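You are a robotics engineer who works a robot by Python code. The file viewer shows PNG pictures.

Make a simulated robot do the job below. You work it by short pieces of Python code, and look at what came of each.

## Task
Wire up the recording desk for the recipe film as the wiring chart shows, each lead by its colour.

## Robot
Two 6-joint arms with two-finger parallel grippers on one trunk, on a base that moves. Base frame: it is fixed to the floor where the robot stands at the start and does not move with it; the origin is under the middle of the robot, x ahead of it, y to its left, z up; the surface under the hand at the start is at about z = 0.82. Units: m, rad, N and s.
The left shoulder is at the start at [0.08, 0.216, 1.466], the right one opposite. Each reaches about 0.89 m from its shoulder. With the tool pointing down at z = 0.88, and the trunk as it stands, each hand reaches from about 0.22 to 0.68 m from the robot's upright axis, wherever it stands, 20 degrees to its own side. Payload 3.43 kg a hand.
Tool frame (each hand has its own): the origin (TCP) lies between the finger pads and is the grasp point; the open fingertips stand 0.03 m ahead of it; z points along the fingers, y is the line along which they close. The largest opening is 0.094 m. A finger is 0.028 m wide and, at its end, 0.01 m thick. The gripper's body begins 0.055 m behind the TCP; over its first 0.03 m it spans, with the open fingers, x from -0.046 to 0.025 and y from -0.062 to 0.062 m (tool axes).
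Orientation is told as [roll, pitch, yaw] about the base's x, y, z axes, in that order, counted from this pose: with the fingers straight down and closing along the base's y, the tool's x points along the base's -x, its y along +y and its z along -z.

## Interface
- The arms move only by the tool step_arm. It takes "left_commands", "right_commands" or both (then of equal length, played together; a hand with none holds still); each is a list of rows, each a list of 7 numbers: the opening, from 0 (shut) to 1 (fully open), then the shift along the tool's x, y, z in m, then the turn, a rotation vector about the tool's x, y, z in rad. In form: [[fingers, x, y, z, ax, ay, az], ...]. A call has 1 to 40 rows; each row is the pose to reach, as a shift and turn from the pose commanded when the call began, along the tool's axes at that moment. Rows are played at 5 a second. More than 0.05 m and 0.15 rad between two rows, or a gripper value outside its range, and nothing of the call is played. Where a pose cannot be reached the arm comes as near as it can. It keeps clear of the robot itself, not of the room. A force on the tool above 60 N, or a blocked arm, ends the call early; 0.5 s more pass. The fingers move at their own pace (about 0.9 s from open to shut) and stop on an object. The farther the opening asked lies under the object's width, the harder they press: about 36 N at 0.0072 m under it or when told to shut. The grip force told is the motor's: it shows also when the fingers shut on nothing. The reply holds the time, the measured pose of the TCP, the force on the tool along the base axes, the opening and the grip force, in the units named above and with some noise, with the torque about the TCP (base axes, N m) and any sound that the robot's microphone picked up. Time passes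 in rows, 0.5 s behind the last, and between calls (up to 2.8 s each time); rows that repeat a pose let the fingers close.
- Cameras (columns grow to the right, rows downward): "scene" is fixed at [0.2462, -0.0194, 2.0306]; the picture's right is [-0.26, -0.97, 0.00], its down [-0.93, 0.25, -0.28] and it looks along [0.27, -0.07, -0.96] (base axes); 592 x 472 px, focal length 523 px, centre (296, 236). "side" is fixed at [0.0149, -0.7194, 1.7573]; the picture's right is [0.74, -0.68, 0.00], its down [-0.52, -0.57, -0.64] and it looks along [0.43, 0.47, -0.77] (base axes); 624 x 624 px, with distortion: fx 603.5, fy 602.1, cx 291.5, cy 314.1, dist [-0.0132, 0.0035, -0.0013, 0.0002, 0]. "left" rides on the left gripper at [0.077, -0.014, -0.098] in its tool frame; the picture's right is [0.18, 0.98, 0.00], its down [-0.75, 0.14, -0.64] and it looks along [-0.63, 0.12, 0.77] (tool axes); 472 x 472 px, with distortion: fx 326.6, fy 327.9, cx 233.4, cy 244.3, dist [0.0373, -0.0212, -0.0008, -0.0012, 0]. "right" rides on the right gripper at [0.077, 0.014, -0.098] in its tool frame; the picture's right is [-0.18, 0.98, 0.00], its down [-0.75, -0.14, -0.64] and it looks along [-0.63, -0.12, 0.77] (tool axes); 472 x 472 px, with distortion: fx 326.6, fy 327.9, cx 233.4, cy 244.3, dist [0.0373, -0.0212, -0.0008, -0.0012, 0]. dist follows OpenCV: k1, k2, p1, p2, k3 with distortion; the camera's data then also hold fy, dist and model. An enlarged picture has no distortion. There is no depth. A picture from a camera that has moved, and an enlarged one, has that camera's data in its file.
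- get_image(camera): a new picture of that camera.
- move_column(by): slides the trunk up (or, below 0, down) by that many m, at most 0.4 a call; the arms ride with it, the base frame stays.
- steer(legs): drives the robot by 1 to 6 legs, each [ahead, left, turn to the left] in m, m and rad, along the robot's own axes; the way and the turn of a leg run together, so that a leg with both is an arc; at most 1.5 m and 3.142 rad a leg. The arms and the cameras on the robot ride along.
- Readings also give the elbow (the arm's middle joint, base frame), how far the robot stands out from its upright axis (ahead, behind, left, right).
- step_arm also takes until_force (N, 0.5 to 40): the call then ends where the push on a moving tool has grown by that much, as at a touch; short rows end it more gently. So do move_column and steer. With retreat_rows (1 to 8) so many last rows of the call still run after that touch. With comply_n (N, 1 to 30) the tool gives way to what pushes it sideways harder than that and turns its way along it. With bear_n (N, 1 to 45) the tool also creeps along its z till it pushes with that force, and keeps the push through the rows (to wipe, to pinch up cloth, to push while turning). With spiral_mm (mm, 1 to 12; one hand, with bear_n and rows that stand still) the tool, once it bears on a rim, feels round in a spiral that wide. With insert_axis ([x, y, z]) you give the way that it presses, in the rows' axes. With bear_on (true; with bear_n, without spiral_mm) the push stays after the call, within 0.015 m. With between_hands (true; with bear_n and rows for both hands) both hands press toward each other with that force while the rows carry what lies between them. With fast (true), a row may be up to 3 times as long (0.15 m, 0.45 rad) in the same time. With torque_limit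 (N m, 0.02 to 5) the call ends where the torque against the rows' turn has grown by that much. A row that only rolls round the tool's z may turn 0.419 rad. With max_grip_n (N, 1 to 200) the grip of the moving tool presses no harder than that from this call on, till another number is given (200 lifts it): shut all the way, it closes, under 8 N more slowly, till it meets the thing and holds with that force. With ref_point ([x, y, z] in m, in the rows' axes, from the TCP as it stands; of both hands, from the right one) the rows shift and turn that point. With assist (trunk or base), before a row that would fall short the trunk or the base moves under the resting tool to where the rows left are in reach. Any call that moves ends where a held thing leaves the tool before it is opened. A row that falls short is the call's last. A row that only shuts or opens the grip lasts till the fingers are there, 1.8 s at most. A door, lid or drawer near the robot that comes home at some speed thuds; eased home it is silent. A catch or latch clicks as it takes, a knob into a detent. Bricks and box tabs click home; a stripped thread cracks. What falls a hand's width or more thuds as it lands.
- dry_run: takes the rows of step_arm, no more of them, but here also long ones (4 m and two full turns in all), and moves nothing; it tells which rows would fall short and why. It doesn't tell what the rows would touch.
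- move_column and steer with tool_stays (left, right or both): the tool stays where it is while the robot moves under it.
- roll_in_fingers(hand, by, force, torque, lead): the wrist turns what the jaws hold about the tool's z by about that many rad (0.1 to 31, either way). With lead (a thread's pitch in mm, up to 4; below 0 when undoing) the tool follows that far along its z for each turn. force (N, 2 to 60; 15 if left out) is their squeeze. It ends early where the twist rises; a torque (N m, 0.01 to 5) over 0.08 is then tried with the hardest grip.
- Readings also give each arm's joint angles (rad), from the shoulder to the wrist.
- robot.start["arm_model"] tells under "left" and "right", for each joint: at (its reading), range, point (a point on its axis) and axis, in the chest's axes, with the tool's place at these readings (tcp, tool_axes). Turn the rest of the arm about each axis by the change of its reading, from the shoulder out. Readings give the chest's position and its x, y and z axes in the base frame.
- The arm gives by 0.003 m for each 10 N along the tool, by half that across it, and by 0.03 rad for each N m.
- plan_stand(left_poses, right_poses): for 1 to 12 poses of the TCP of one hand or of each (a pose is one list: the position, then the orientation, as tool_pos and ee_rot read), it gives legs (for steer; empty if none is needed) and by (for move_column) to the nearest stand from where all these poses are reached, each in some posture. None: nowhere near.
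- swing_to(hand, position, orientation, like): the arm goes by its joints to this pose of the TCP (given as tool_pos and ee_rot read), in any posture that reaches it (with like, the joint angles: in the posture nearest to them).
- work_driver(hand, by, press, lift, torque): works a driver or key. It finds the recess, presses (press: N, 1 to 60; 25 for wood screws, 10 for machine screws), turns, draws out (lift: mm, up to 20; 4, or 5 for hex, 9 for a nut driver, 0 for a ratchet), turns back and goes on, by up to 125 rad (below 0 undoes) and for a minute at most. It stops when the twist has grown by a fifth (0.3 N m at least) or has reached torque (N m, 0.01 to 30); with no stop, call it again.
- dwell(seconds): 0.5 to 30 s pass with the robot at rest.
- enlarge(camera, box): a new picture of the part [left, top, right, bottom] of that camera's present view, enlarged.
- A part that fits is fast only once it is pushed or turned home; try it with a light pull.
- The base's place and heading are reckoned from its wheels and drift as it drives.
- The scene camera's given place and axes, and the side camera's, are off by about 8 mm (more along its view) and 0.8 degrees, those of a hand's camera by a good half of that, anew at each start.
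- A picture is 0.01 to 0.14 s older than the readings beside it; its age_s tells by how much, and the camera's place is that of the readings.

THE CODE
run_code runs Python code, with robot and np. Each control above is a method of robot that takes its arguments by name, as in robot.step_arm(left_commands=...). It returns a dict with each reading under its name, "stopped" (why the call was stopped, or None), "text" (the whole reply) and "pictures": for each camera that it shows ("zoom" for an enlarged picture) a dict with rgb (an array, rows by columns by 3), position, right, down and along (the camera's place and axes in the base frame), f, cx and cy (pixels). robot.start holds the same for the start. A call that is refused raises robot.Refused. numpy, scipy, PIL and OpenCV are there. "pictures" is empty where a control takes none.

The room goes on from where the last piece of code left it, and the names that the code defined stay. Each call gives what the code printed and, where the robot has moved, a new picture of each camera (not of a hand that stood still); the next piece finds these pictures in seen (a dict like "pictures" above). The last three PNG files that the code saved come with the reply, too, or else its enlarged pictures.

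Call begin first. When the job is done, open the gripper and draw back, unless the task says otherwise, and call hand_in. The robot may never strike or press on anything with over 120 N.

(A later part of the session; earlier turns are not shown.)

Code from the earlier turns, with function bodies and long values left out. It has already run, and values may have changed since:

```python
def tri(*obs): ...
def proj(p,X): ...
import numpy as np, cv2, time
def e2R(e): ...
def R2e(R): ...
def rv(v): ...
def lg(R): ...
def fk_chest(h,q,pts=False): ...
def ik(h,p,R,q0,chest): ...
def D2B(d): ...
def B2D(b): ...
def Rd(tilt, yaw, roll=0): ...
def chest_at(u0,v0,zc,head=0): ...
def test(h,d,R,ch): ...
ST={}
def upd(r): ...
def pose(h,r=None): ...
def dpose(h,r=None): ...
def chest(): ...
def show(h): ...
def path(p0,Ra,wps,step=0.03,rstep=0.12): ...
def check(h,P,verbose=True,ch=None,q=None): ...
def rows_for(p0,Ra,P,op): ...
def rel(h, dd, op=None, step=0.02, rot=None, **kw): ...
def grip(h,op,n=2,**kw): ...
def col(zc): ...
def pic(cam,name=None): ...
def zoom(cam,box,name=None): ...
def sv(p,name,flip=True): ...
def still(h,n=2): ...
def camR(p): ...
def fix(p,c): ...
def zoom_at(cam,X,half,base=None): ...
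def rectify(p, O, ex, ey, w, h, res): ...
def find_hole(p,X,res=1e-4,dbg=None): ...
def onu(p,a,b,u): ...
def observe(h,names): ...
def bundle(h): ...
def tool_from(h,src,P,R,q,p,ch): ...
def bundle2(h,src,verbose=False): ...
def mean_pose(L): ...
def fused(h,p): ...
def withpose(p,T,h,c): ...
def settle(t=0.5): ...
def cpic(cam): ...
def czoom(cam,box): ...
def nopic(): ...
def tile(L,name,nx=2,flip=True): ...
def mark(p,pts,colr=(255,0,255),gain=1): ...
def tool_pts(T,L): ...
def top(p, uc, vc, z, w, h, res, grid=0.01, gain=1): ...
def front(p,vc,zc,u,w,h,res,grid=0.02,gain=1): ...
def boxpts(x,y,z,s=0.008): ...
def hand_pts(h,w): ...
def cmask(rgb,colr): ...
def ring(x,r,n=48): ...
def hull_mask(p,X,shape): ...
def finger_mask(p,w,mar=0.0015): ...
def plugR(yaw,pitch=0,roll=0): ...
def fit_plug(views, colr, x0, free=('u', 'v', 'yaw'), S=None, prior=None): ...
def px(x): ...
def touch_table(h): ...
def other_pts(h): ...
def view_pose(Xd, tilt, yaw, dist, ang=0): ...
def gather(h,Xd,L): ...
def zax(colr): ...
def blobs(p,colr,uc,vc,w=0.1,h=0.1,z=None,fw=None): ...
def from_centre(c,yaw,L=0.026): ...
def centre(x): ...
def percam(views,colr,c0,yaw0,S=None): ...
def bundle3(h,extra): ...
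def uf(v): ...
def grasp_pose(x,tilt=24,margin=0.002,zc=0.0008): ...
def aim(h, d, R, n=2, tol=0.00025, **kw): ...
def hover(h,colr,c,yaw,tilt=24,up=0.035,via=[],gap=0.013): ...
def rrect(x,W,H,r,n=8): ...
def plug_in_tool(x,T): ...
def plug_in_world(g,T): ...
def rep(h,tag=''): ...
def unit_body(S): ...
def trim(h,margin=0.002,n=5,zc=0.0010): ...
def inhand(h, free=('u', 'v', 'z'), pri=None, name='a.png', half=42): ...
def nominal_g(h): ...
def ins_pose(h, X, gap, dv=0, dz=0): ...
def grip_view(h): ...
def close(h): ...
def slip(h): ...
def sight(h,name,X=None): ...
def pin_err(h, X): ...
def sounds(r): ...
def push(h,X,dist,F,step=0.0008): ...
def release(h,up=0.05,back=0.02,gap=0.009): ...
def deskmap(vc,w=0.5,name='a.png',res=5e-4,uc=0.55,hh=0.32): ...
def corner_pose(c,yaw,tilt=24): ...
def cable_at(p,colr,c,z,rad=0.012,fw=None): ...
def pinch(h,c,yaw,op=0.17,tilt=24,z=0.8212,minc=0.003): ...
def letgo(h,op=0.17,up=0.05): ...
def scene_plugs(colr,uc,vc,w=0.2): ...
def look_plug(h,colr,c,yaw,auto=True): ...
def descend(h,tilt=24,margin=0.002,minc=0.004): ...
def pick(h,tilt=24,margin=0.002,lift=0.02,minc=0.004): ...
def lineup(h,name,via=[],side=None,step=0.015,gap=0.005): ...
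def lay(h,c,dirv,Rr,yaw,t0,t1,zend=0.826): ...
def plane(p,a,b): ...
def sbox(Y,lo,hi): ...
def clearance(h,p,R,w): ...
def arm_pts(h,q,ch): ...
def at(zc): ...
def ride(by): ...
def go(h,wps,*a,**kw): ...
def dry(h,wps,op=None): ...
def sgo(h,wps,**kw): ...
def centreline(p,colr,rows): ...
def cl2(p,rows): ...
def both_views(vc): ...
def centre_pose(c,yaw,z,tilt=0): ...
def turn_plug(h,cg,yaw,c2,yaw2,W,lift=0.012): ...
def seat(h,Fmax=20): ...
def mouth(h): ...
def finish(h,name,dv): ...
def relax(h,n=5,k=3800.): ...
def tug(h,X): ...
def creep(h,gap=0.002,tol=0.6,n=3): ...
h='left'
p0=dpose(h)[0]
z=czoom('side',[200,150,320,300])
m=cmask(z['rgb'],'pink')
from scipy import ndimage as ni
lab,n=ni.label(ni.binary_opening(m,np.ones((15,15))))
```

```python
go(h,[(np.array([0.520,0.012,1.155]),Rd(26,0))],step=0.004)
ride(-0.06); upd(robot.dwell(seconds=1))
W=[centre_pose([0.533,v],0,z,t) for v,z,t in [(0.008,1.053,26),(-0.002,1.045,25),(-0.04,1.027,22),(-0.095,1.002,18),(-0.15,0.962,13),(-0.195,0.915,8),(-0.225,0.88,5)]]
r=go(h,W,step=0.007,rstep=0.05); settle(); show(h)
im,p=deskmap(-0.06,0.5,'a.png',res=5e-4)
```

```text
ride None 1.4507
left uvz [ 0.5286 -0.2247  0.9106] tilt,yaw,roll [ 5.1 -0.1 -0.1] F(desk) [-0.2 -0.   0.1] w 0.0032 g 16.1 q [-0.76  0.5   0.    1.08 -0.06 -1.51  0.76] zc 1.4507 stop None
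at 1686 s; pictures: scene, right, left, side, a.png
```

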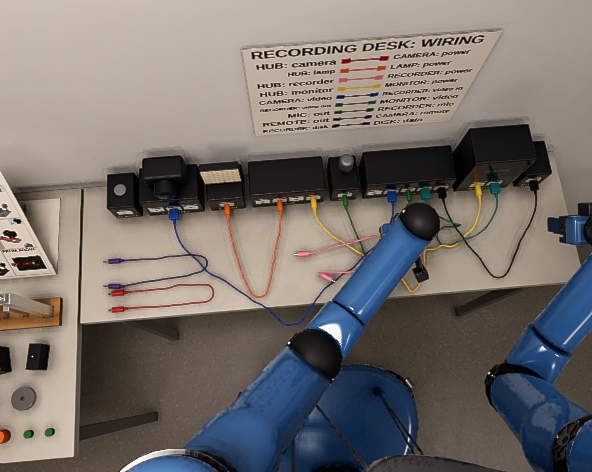

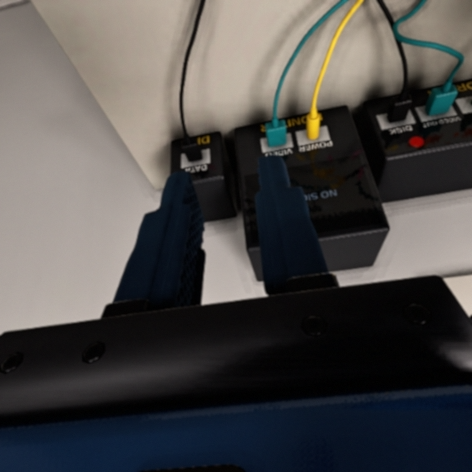

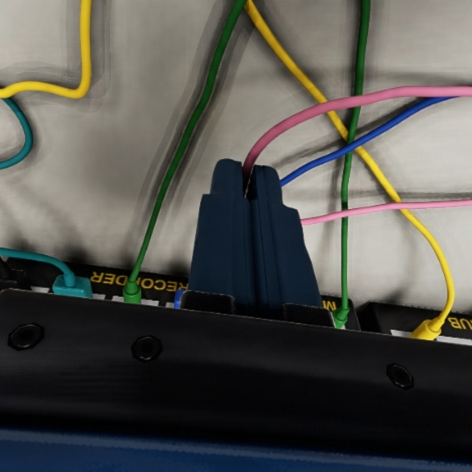

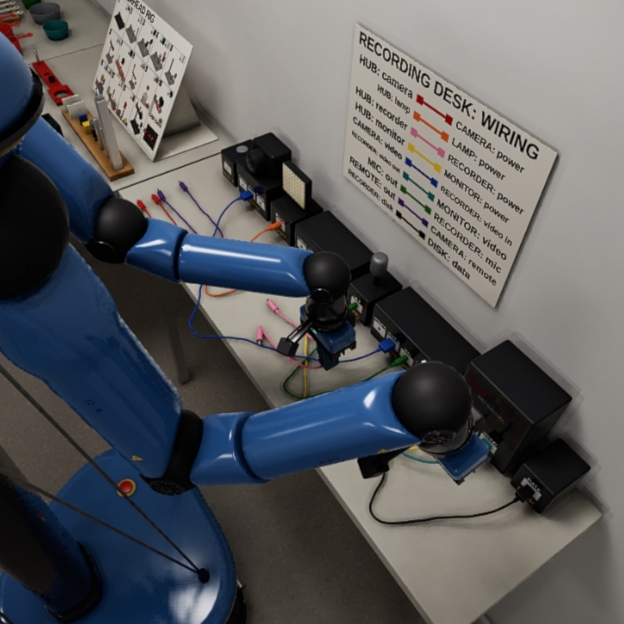

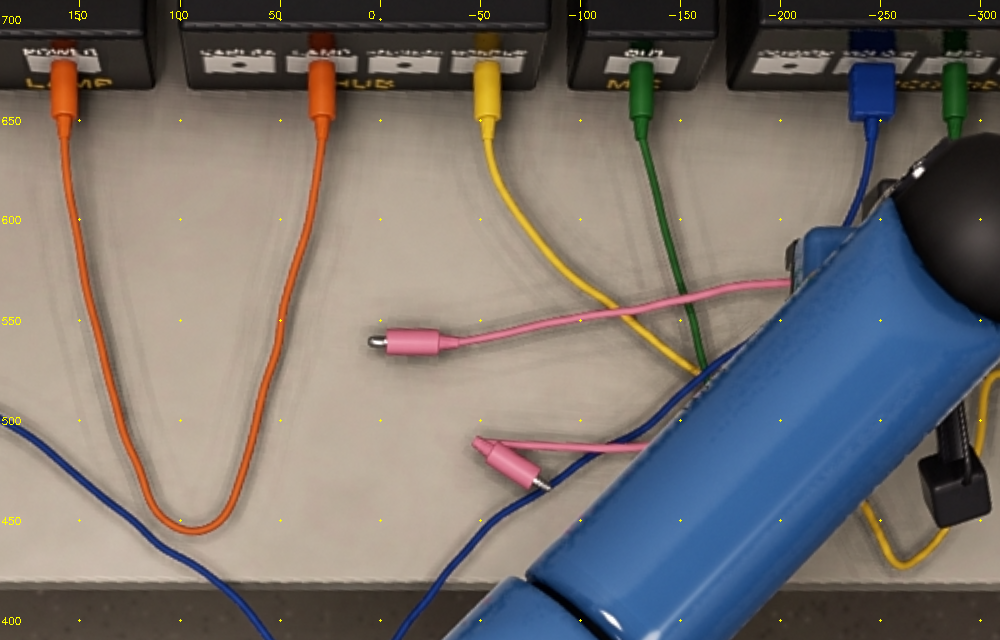

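```python
W=[centre_pose([0.536,v],0,z,t) for v,z,t in [(-0.19,0.93,8),(-0.14,0.985,14),(-0.08,1.03,20),(-0.04,1.075,26)]]
go(h,W,step=0.007,rstep=0.05)
go(h,[centre_pose([0.536,0.028],0,1.078,27)],step=0.005); upd(robot.dwell(seconds=3))
z=czoom('side',[190,190,330,350]); sv(z,'a.png',False)
m=cmask(z['rgb'],'pink')
lab,n=ni.label(ni.binary_opening(m,np.ones((13,13))))
for i in range(1,n+1):
    jj,ii=np.nonzero(lab==i); a,b=ii.mean(),jj.mean()
    dr=np.array(z['along'])+np.array(z['right'])*(a-z['cx'])/z['f']+np.array(z['down'])*(b-z['cy'])/z['f']
    o=B2D(np.array(z['position'])); dd=B2D(dr); t=(0.028-o[1])/dd[1]; print(len(ii),(a,b),o+t*dd)
show(h)
```

```text
1072 (np.float64(373.33768656716416), np.float64(323.0820895522388)) [0.5723 0.028  0.8627]
1101 (np.float64(256.3969118982743), np.float64(381.22888283378745)) [0.5013 0.028  0.8597]
left uvz [0.5231 0.0288 1.1051] tilt,yaw,roll [26.6  0.2 -0.2] F(desk) [ 0.5 -0.3 -0.3] w 0.0035 g 16.0 q [-0.36  0.09  0.    2.27 -0.16 -1.91  0.26] zc 1.4507 stop None
at 1702 s; pictures: scene, left, side, a.png
```

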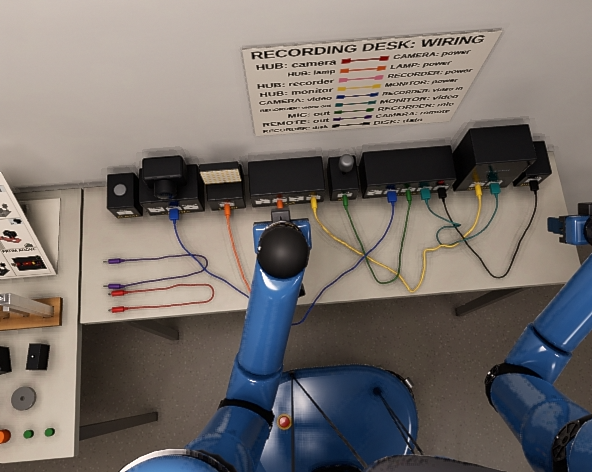

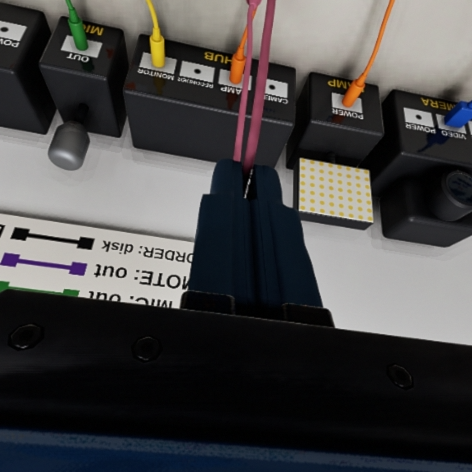

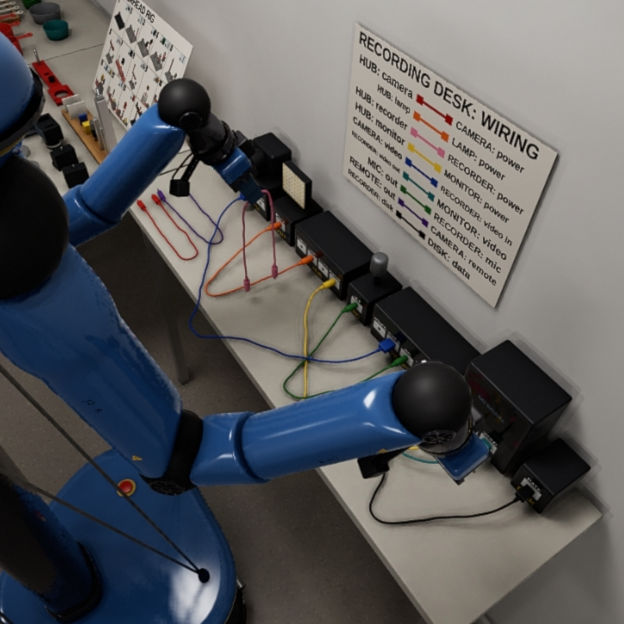

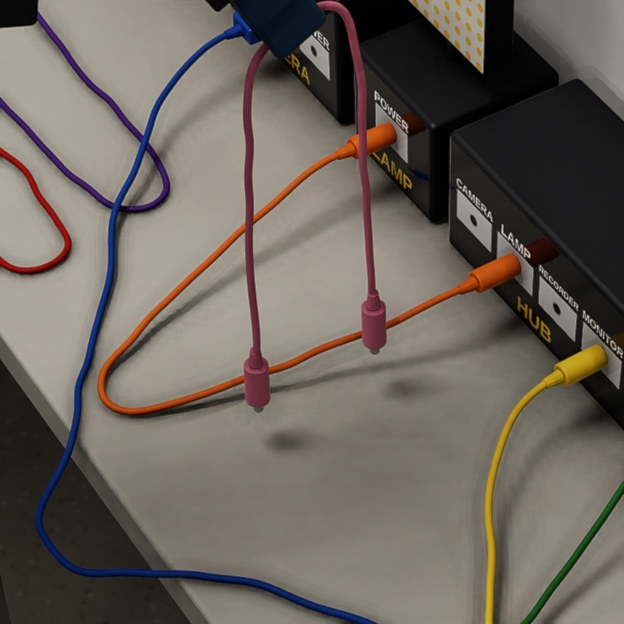

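```python
go(h,[centre_pose([0.539,0.030],0,1.063,27)],step=0.003); upd(robot.dwell(seconds=1))
W=[centre_pose([0.539,v],0,z,t) for v,z,t in [(-0.012,1.053,26),(-0.05,1.038,24),(-0.10,1.008,19)]]
go(h,W,step=0.005,rstep=0.05); settle(); sv(czoom('side',[190,230,350,390]),'b.png',False)
W=[centre_pose([0.539,v],0,z,t) for v,z,t in [(-0.15,0.965,13),(-0.19,0.918,8),(-0.215,0.882,5)]]
go(h,W,step=0.007,rstep=0.05); settle(); show(h)
im,p=deskmap(-0.06,0.5,'a.png',res=5e-4)
```

```text
left uvz [ 0.5368 -0.2151  0.9104] tilt,yaw,roll [ 4.8  0.3 -0.2] F(desk) [-0.8  0.8 -0.6] w 0.0039 g 15.7 q [-0.74  0.5   0.    1.08 -0.05 -1.52  0.74] zc 1.4507 stop None
at 1722 s; pictures: scene, left, side, b.png, a.png
```

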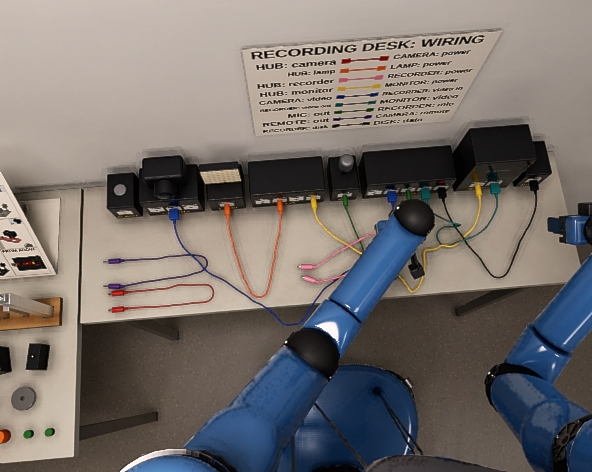

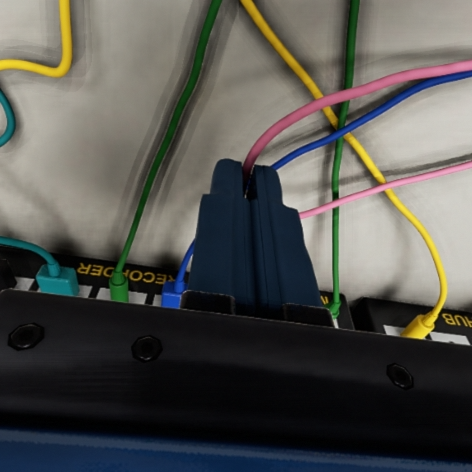

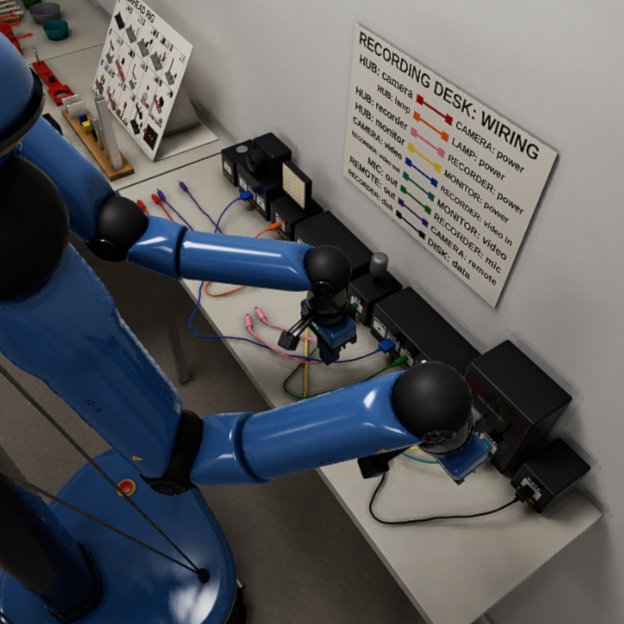

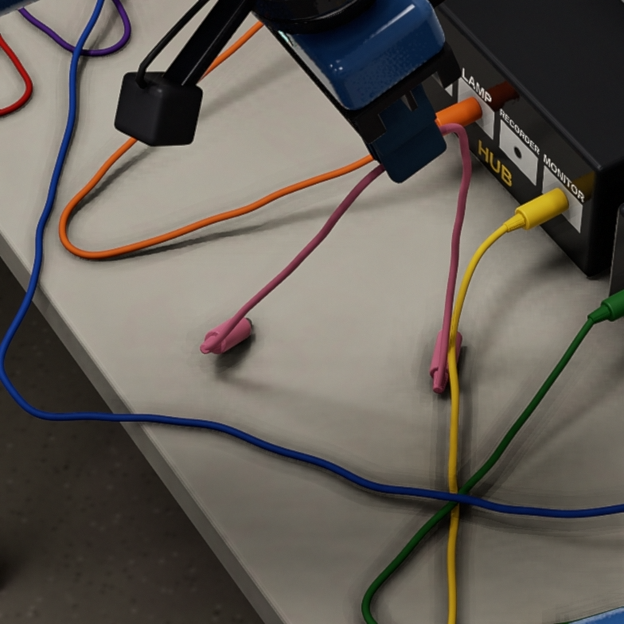

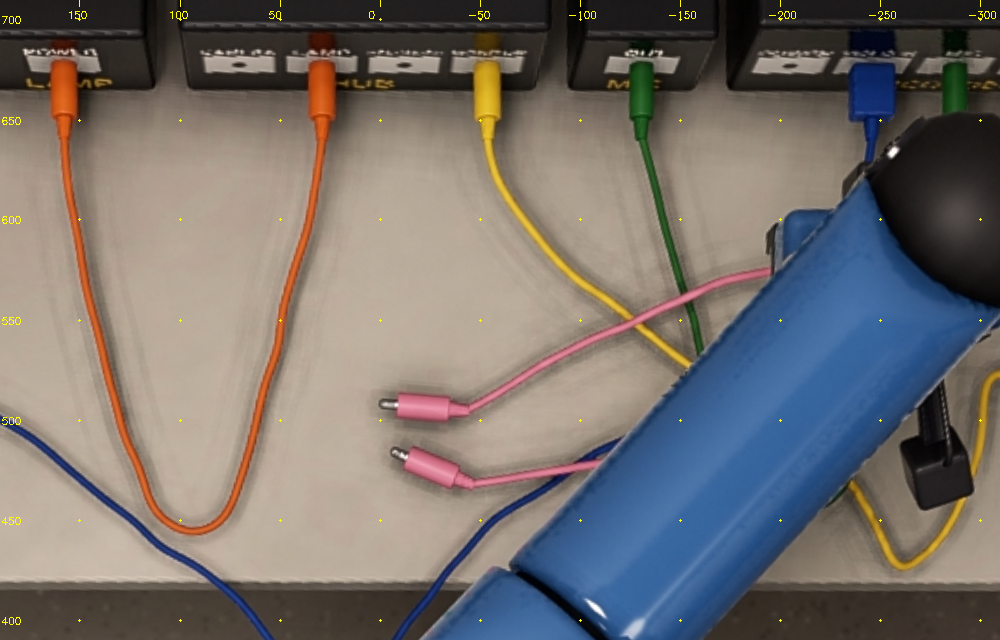

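```python
r=rel(h,[0,0,-0.016],step=0.004,until_force=2)
grip(h,0.32,1,max_grip_n=200); rel(h,[0,0.002,0.035],step=0.008); settle(); sv(cpic(h),'b.png')
im,p=deskmap(-0.06,0.5,'a.png',res=5e-4)
```

```text
at 1727 s; pictures: scene, left, side, b.png, a.png
```

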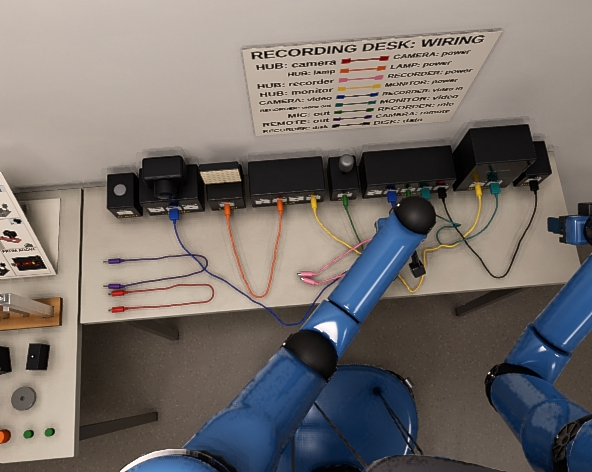

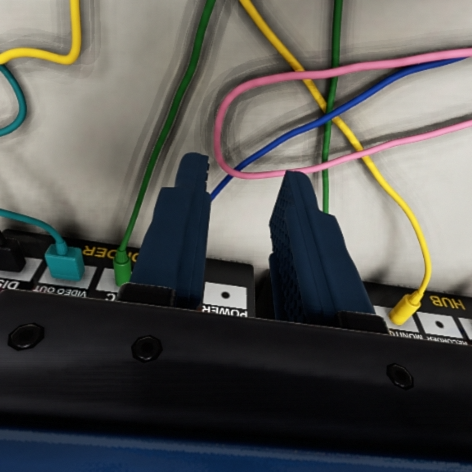

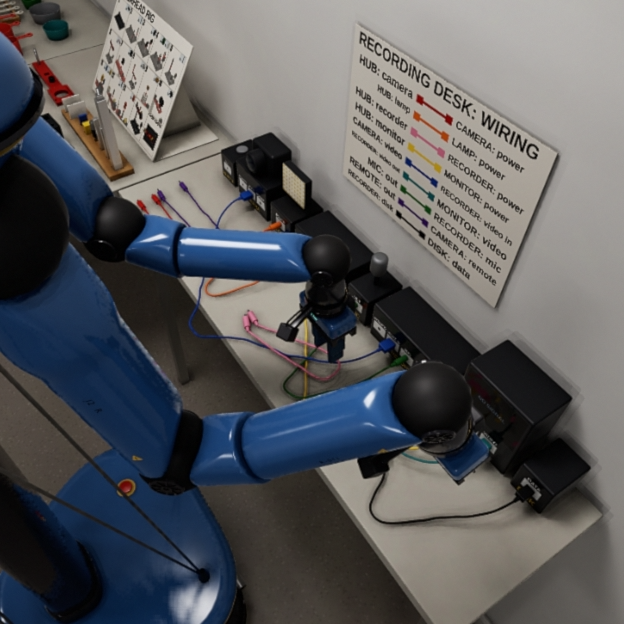

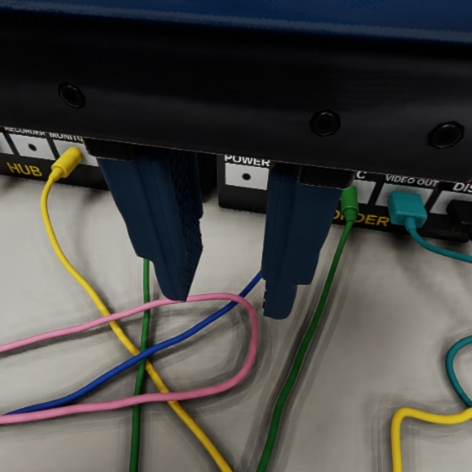

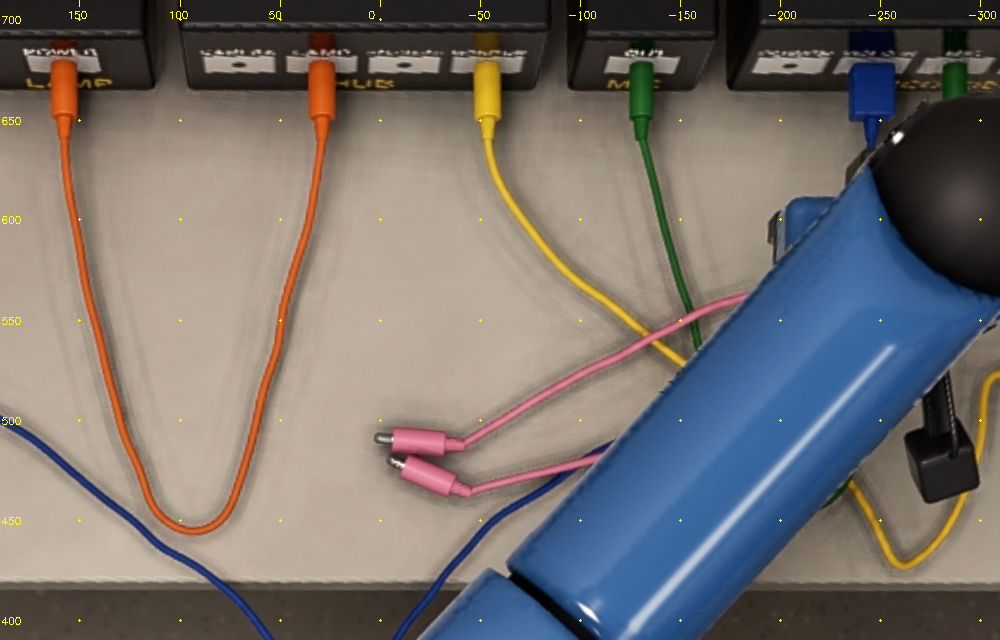

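```python
go('left',[(np.array([0.53,-0.19,0.98]),Rd(12,0)),(np.array([0.50,0.33,1.03]),Rd(22,0))])
h='right'
d,R=centre_pose([0.487,-0.078],90,0.822+0.05,0)
go(h,[(np.array([0.49,-0.25,1.0]),Rd(18,30)),(np.array([0.487,-0.10,0.95]),Rd(4,85)),(d,R)],op=0.0); settle(); show(h)
im,p=deskmap(-0.06,0.4,'a.png',res=4e-4)
p=cpic(h); sv(p,'b.png'); w=ST[h+'_width']
for cc in [(0.50,-0.062),(0.515,-0.09),(0.47,-0.062),(0.476,-0.09)]:
    try: print(cc,cable_at(p,'pink',cc,0.828,fw=w,rad=0.01))
    except Exception as e: print('ERR')
```

```text
right uvz [ 0.4872 -0.0806  0.9037] tilt,yaw,roll [ 0.1 89.7 -0.1] F(desk) [-0.5  0.2 -0.3] w 0.0 g 28.4 q [-0.54  0.16  0.    1.56  0.   -1.72 -1.03] zc 1.4496 stop None
ERR
(0.515, -0.09) (array([ 0.5173, -0.0886]), np.float64(121.39501578300408))
(0.47, -0.062) (array([ 0.4698, -0.0621]), np.float64(105.10733654489918))
(0.476, -0.09) (array([ 0.4768, -0.0898]), np.float64(105.56186506248821))
at 1736 s; pictures: scene, right, left, side, a.png, b.png
```

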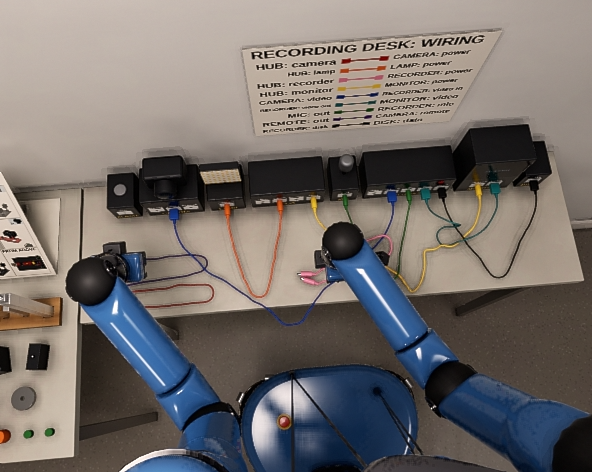

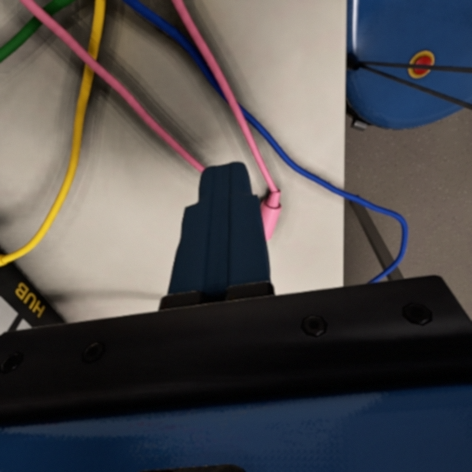

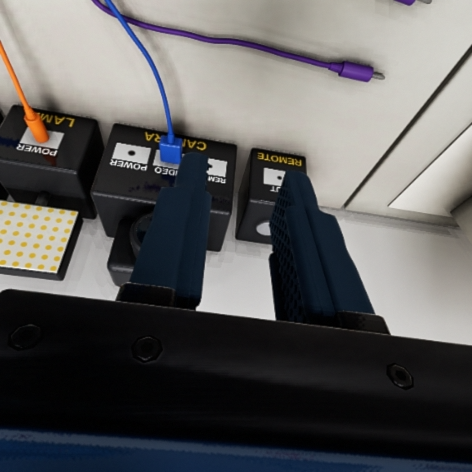

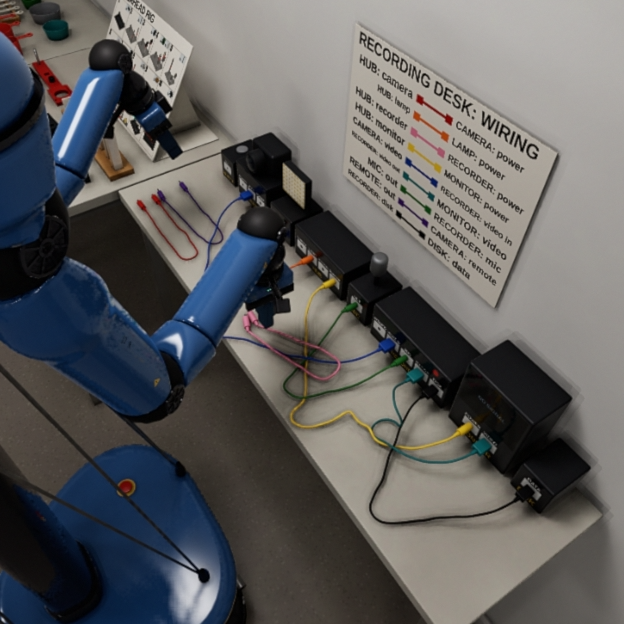

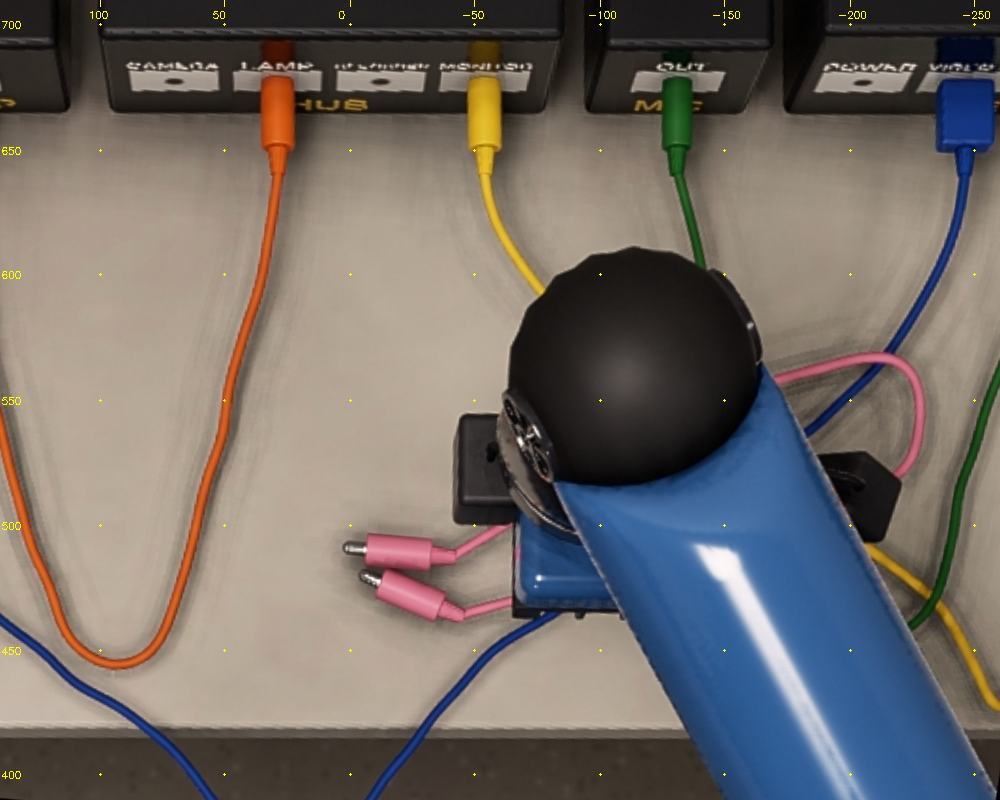

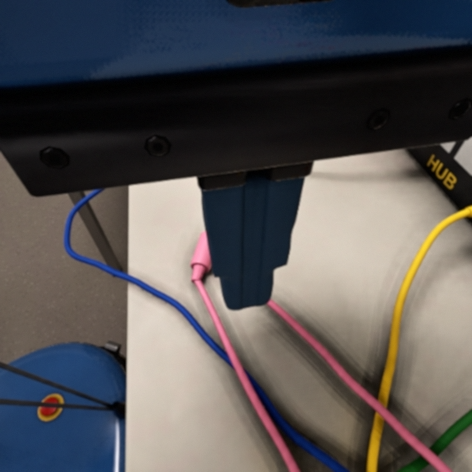

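```python
d,R=centre_pose([0.4905,-0.077],110,0.8225+0.02,0); go(h,[(d,R)],step=0.008); aim(h,d,R,n=2,tol=0.0008)
r=rel(h,[0,0,-0.02],step=0.002,until_force=2.5)
r=go(h,[centre_pose([0.515,-0.068],100,0.8225,0),centre_pose([0.543,-0.062],90,0.8225,0)],step=0.004,rstep=0.04,minc=-0.001,until_force=2.5)
settle(); im,p=deskmap(-0.06,0.4,'b.png',res=5e-4)
rel(h,[-0.008,0,0.003],step=0.003); rel(h,[0,0,0.045],step=0.008); rel(h,[0,-0.05,0.03]); settle()
im,p=deskmap(-0.06,0.4,'a.png',res=5e-4)
G=scene_plugs('pink',0.51,-0.02,0.16)
```

```text
pink [ 0.5453 -0.0087  0.8272] yaw 87.1 inl 0.98
pink [ 0.4715 -0.0245  0.8272] yaw 67.2 inl 0.98
at 1751 s; pictures: scene, right, side, b.png, a.png
```

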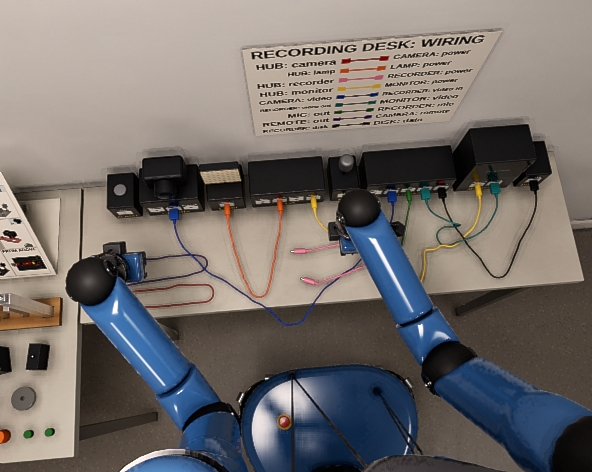

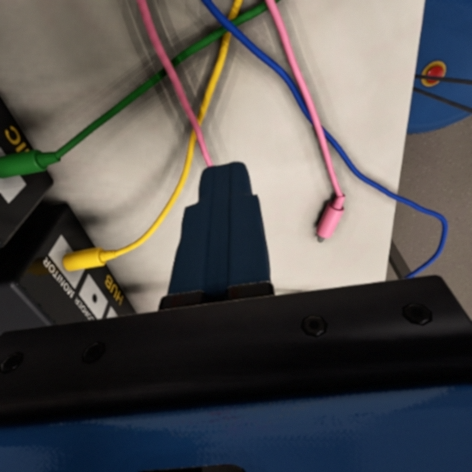

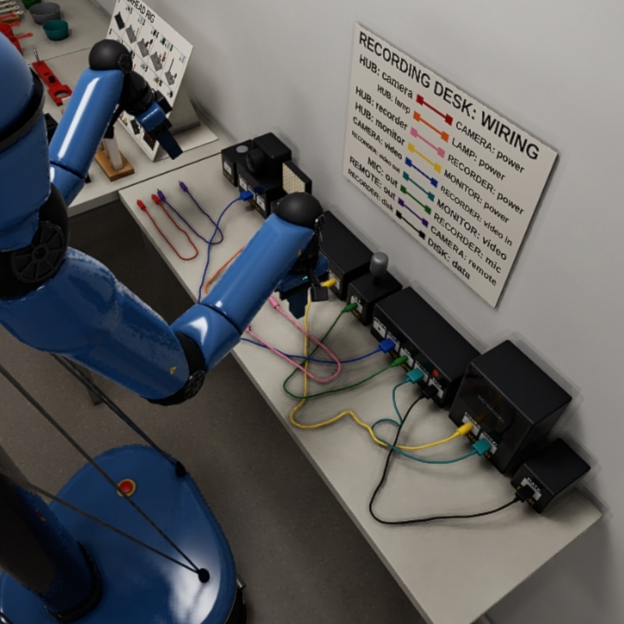

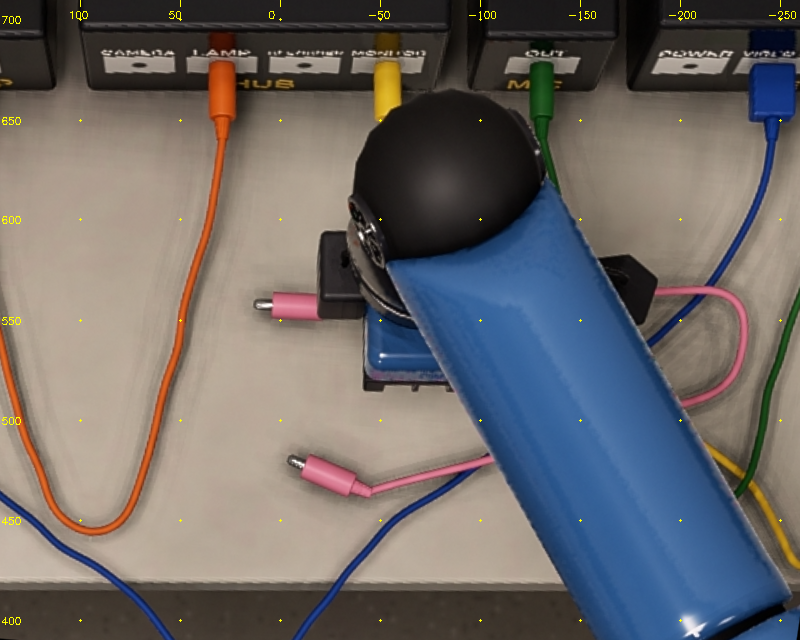

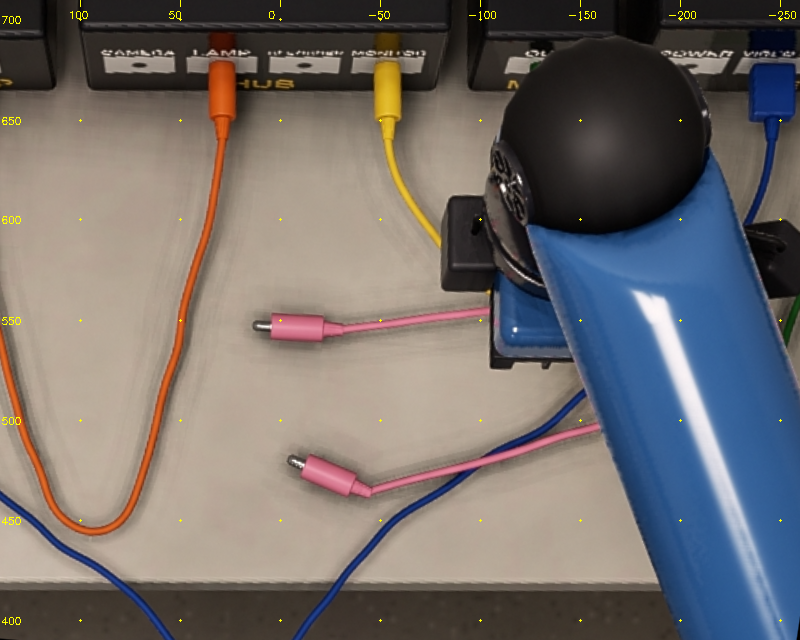

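```python
x=hover(h,'pink',G[0][0],G[0][1],tilt=22)
assert x['inl']>0.75
pick(h,tilt=22); show(h)
```

```text
pink centre [ 0.5473 -0.0111  0.8272] yaw 87.4 inl 0.95 n 111
clear (0.0652, 'cam', 'table')
trim along -1.0 lat 2.1 z -1.4 Fz 0.1 inl 0.88 dyaw -0.1
trim along -0.4 lat 0.2 z -0.4 Fz 0.3 inl 0.80 dyaw -0.1
width 0.0116 force 36.5 F [-0.31, 0.17, -0.06]
plug in tool [-0.0137  0.      0.035 ]
slip: top rows 370 370 w 0.0116
right uvz [ 0.5463 -0.0245  0.874 ] tilt,yaw,roll [22.1 87.1  0.3] F(desk) [-0.1 -0.3 -0.3] w 0.0116 g 35.3 q [-0.43  0.28  0.    1.26  0.35 -1.37 -1.13] zc 1.4499 stop None
at 1763 s; pictures: scene, right, side, a.png
```

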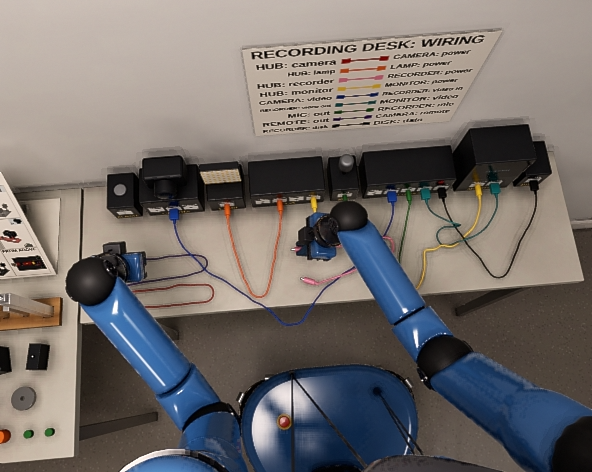

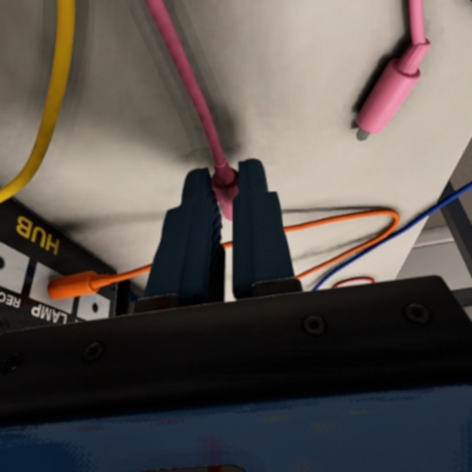

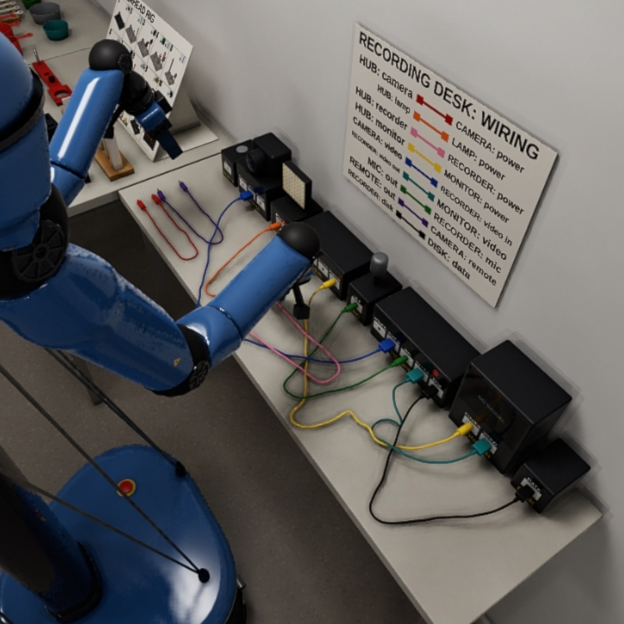

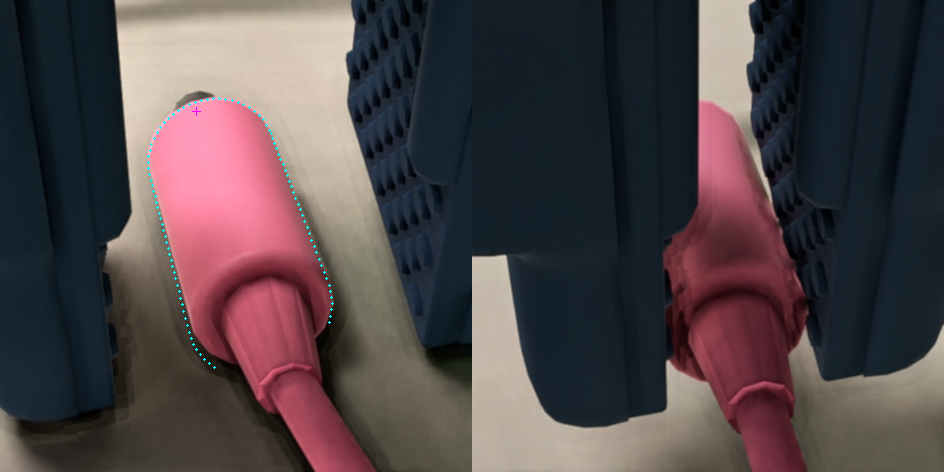

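```python
go(h,[(np.array([0.555,-0.05,0.925]),Rd(22,75)),(np.array([0.585,-0.13,0.965]),Rd(22,40)),(np.array([0.60,-0.225,0.96]),Rd(22,0))],step=0.012,rstep=0.08); settle(); slip(h)
im,p=deskmap(-0.1,0.5,'a.png',res=5e-4)
```

```text
slip: top rows 370 368 w 0.0116
at 1769 s; pictures: scene, right, side, a.png
```

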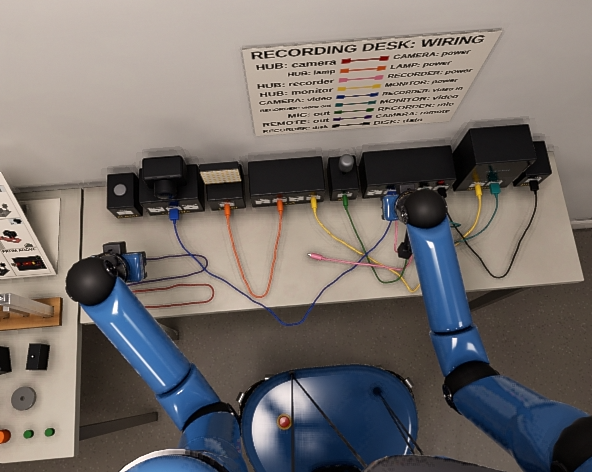

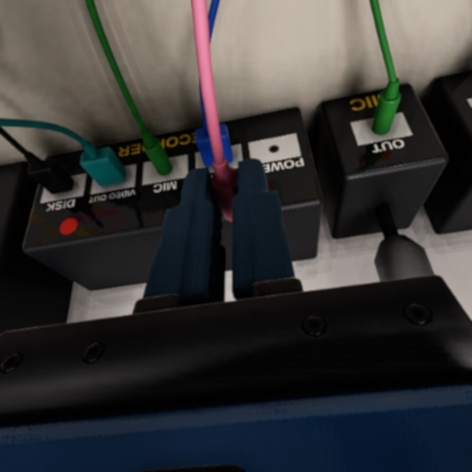

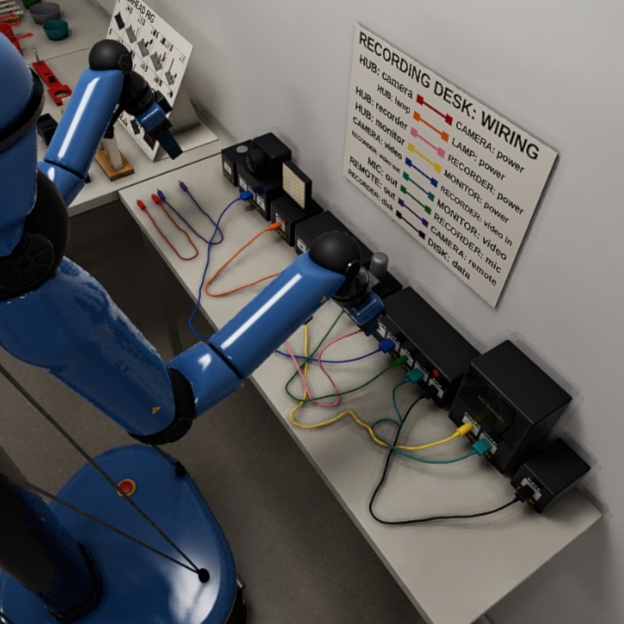

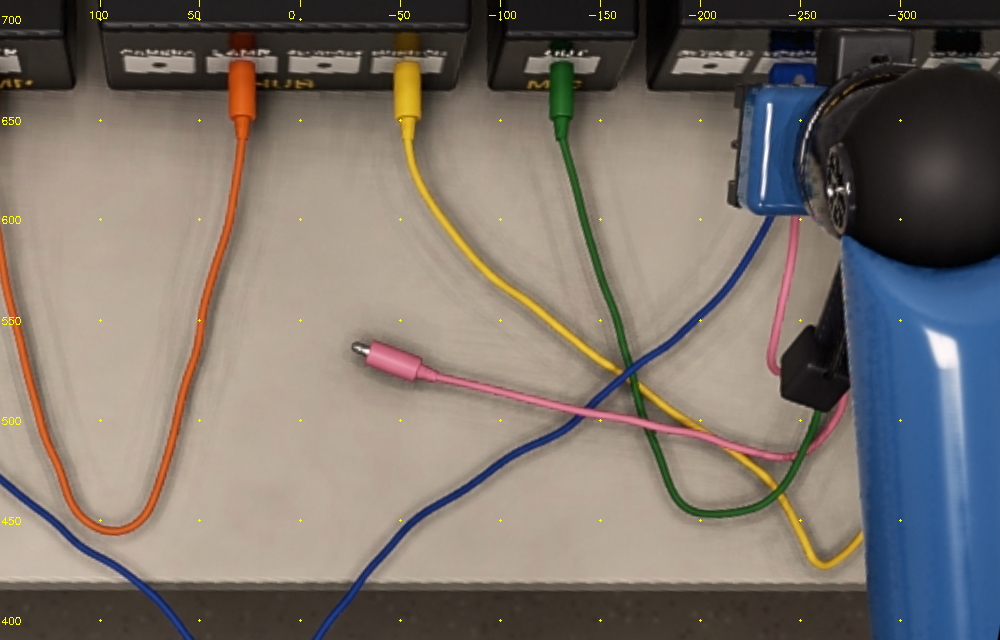

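```python
o=lineup(h,'rec_power',step=0.008,gap=0.004); tile([o[1],mouth(h)],'a.png'); show(h)
im,p=deskmap(-0.1,0.5,'b.png',res=6e-4)
```

```text
hole [-0.     -0.163   0.8642] [0.0069 0.0068]
hole [ 0.     -0.4891 -0.4376] [0.007  0.0068]
tip [-3.8 -0.1 -0.2] F [0.  0.3 0.1]
slip: top rows 370 370 w 0.0116
right uvz [ 0.628  -0.1976  0.8887] tilt,yaw,roll [22.   0.2  0.2] F(desk) [ 0.4 -0.6 -0.6] w 0.0116 g 36.2 q [-0.22  0.2   0.    1.41 -0.08 -1.24  0.22] zc 1.4499 stop None
at 1784 s; pictures: scene, right, side, a.png, b.png
```

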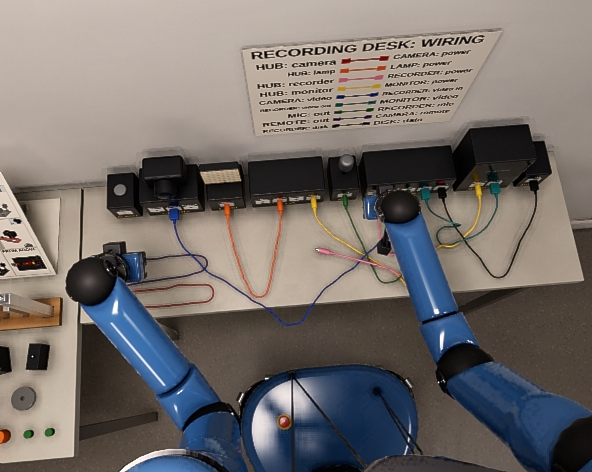

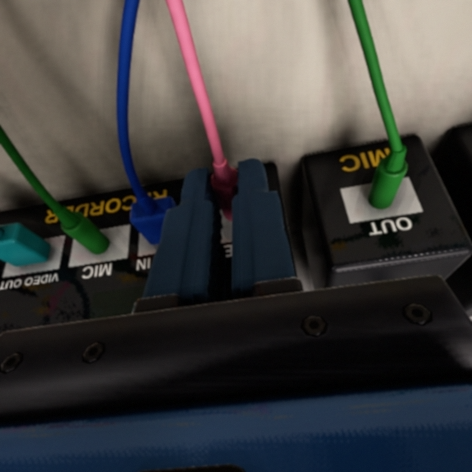

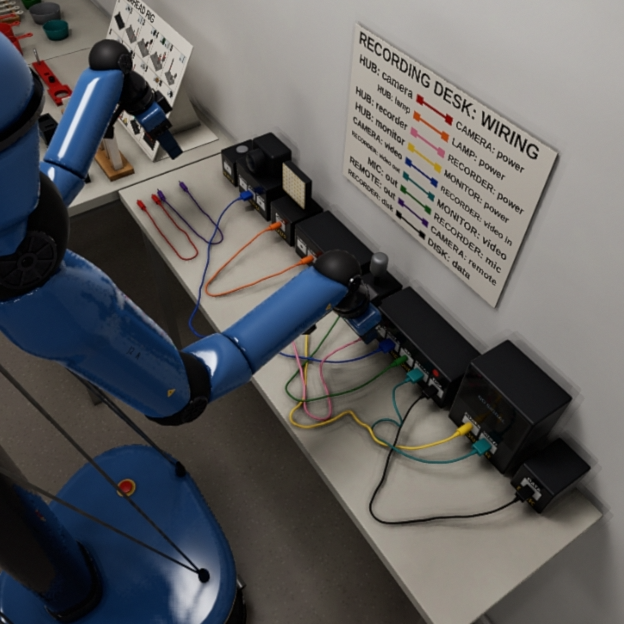

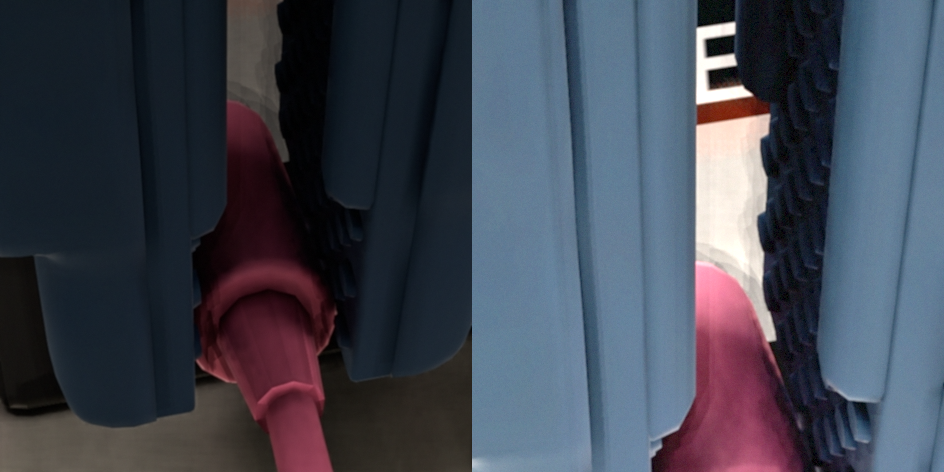

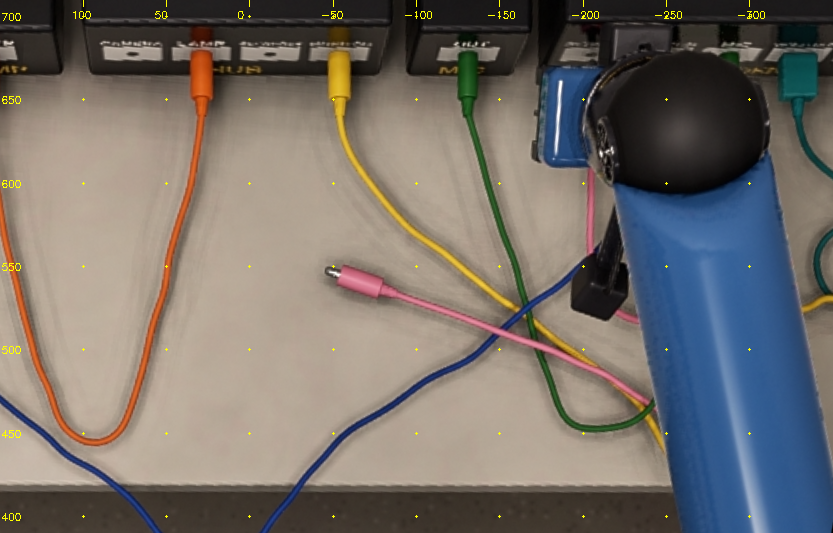

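```python
print(finish(h,'rec_power',0.035))
```

```text
STOP stopped in row 15 (right hand): the force on the tool changed by as much as was asked; the commanded pose now lies on the row's line, as far along as the tool got
push 11.9 mm lim 6 -> tip [ 3.3 -0.  -0.7] F end [-0.5 -0.3  0. ] F [-0.8 -0.8 -0.6] [] 
push 10.7 mm lim 20 -> tip [ 9.7 -0.3  0.3] F end [-12.4  -2.3  -0.2] F [-12.3  -1.6   0.1] ['heard: snap'] 
relaxed [-0.7 -0.2  0.5]
pull: tip 9.1 -> 9.0 F [ 2.3 -0.8  1.1] []
relaxed [ 0.1 -0.3  1.3] []
released [] 0.0215
True
at 1806 s; pictures: scene, right, side, a.png
```

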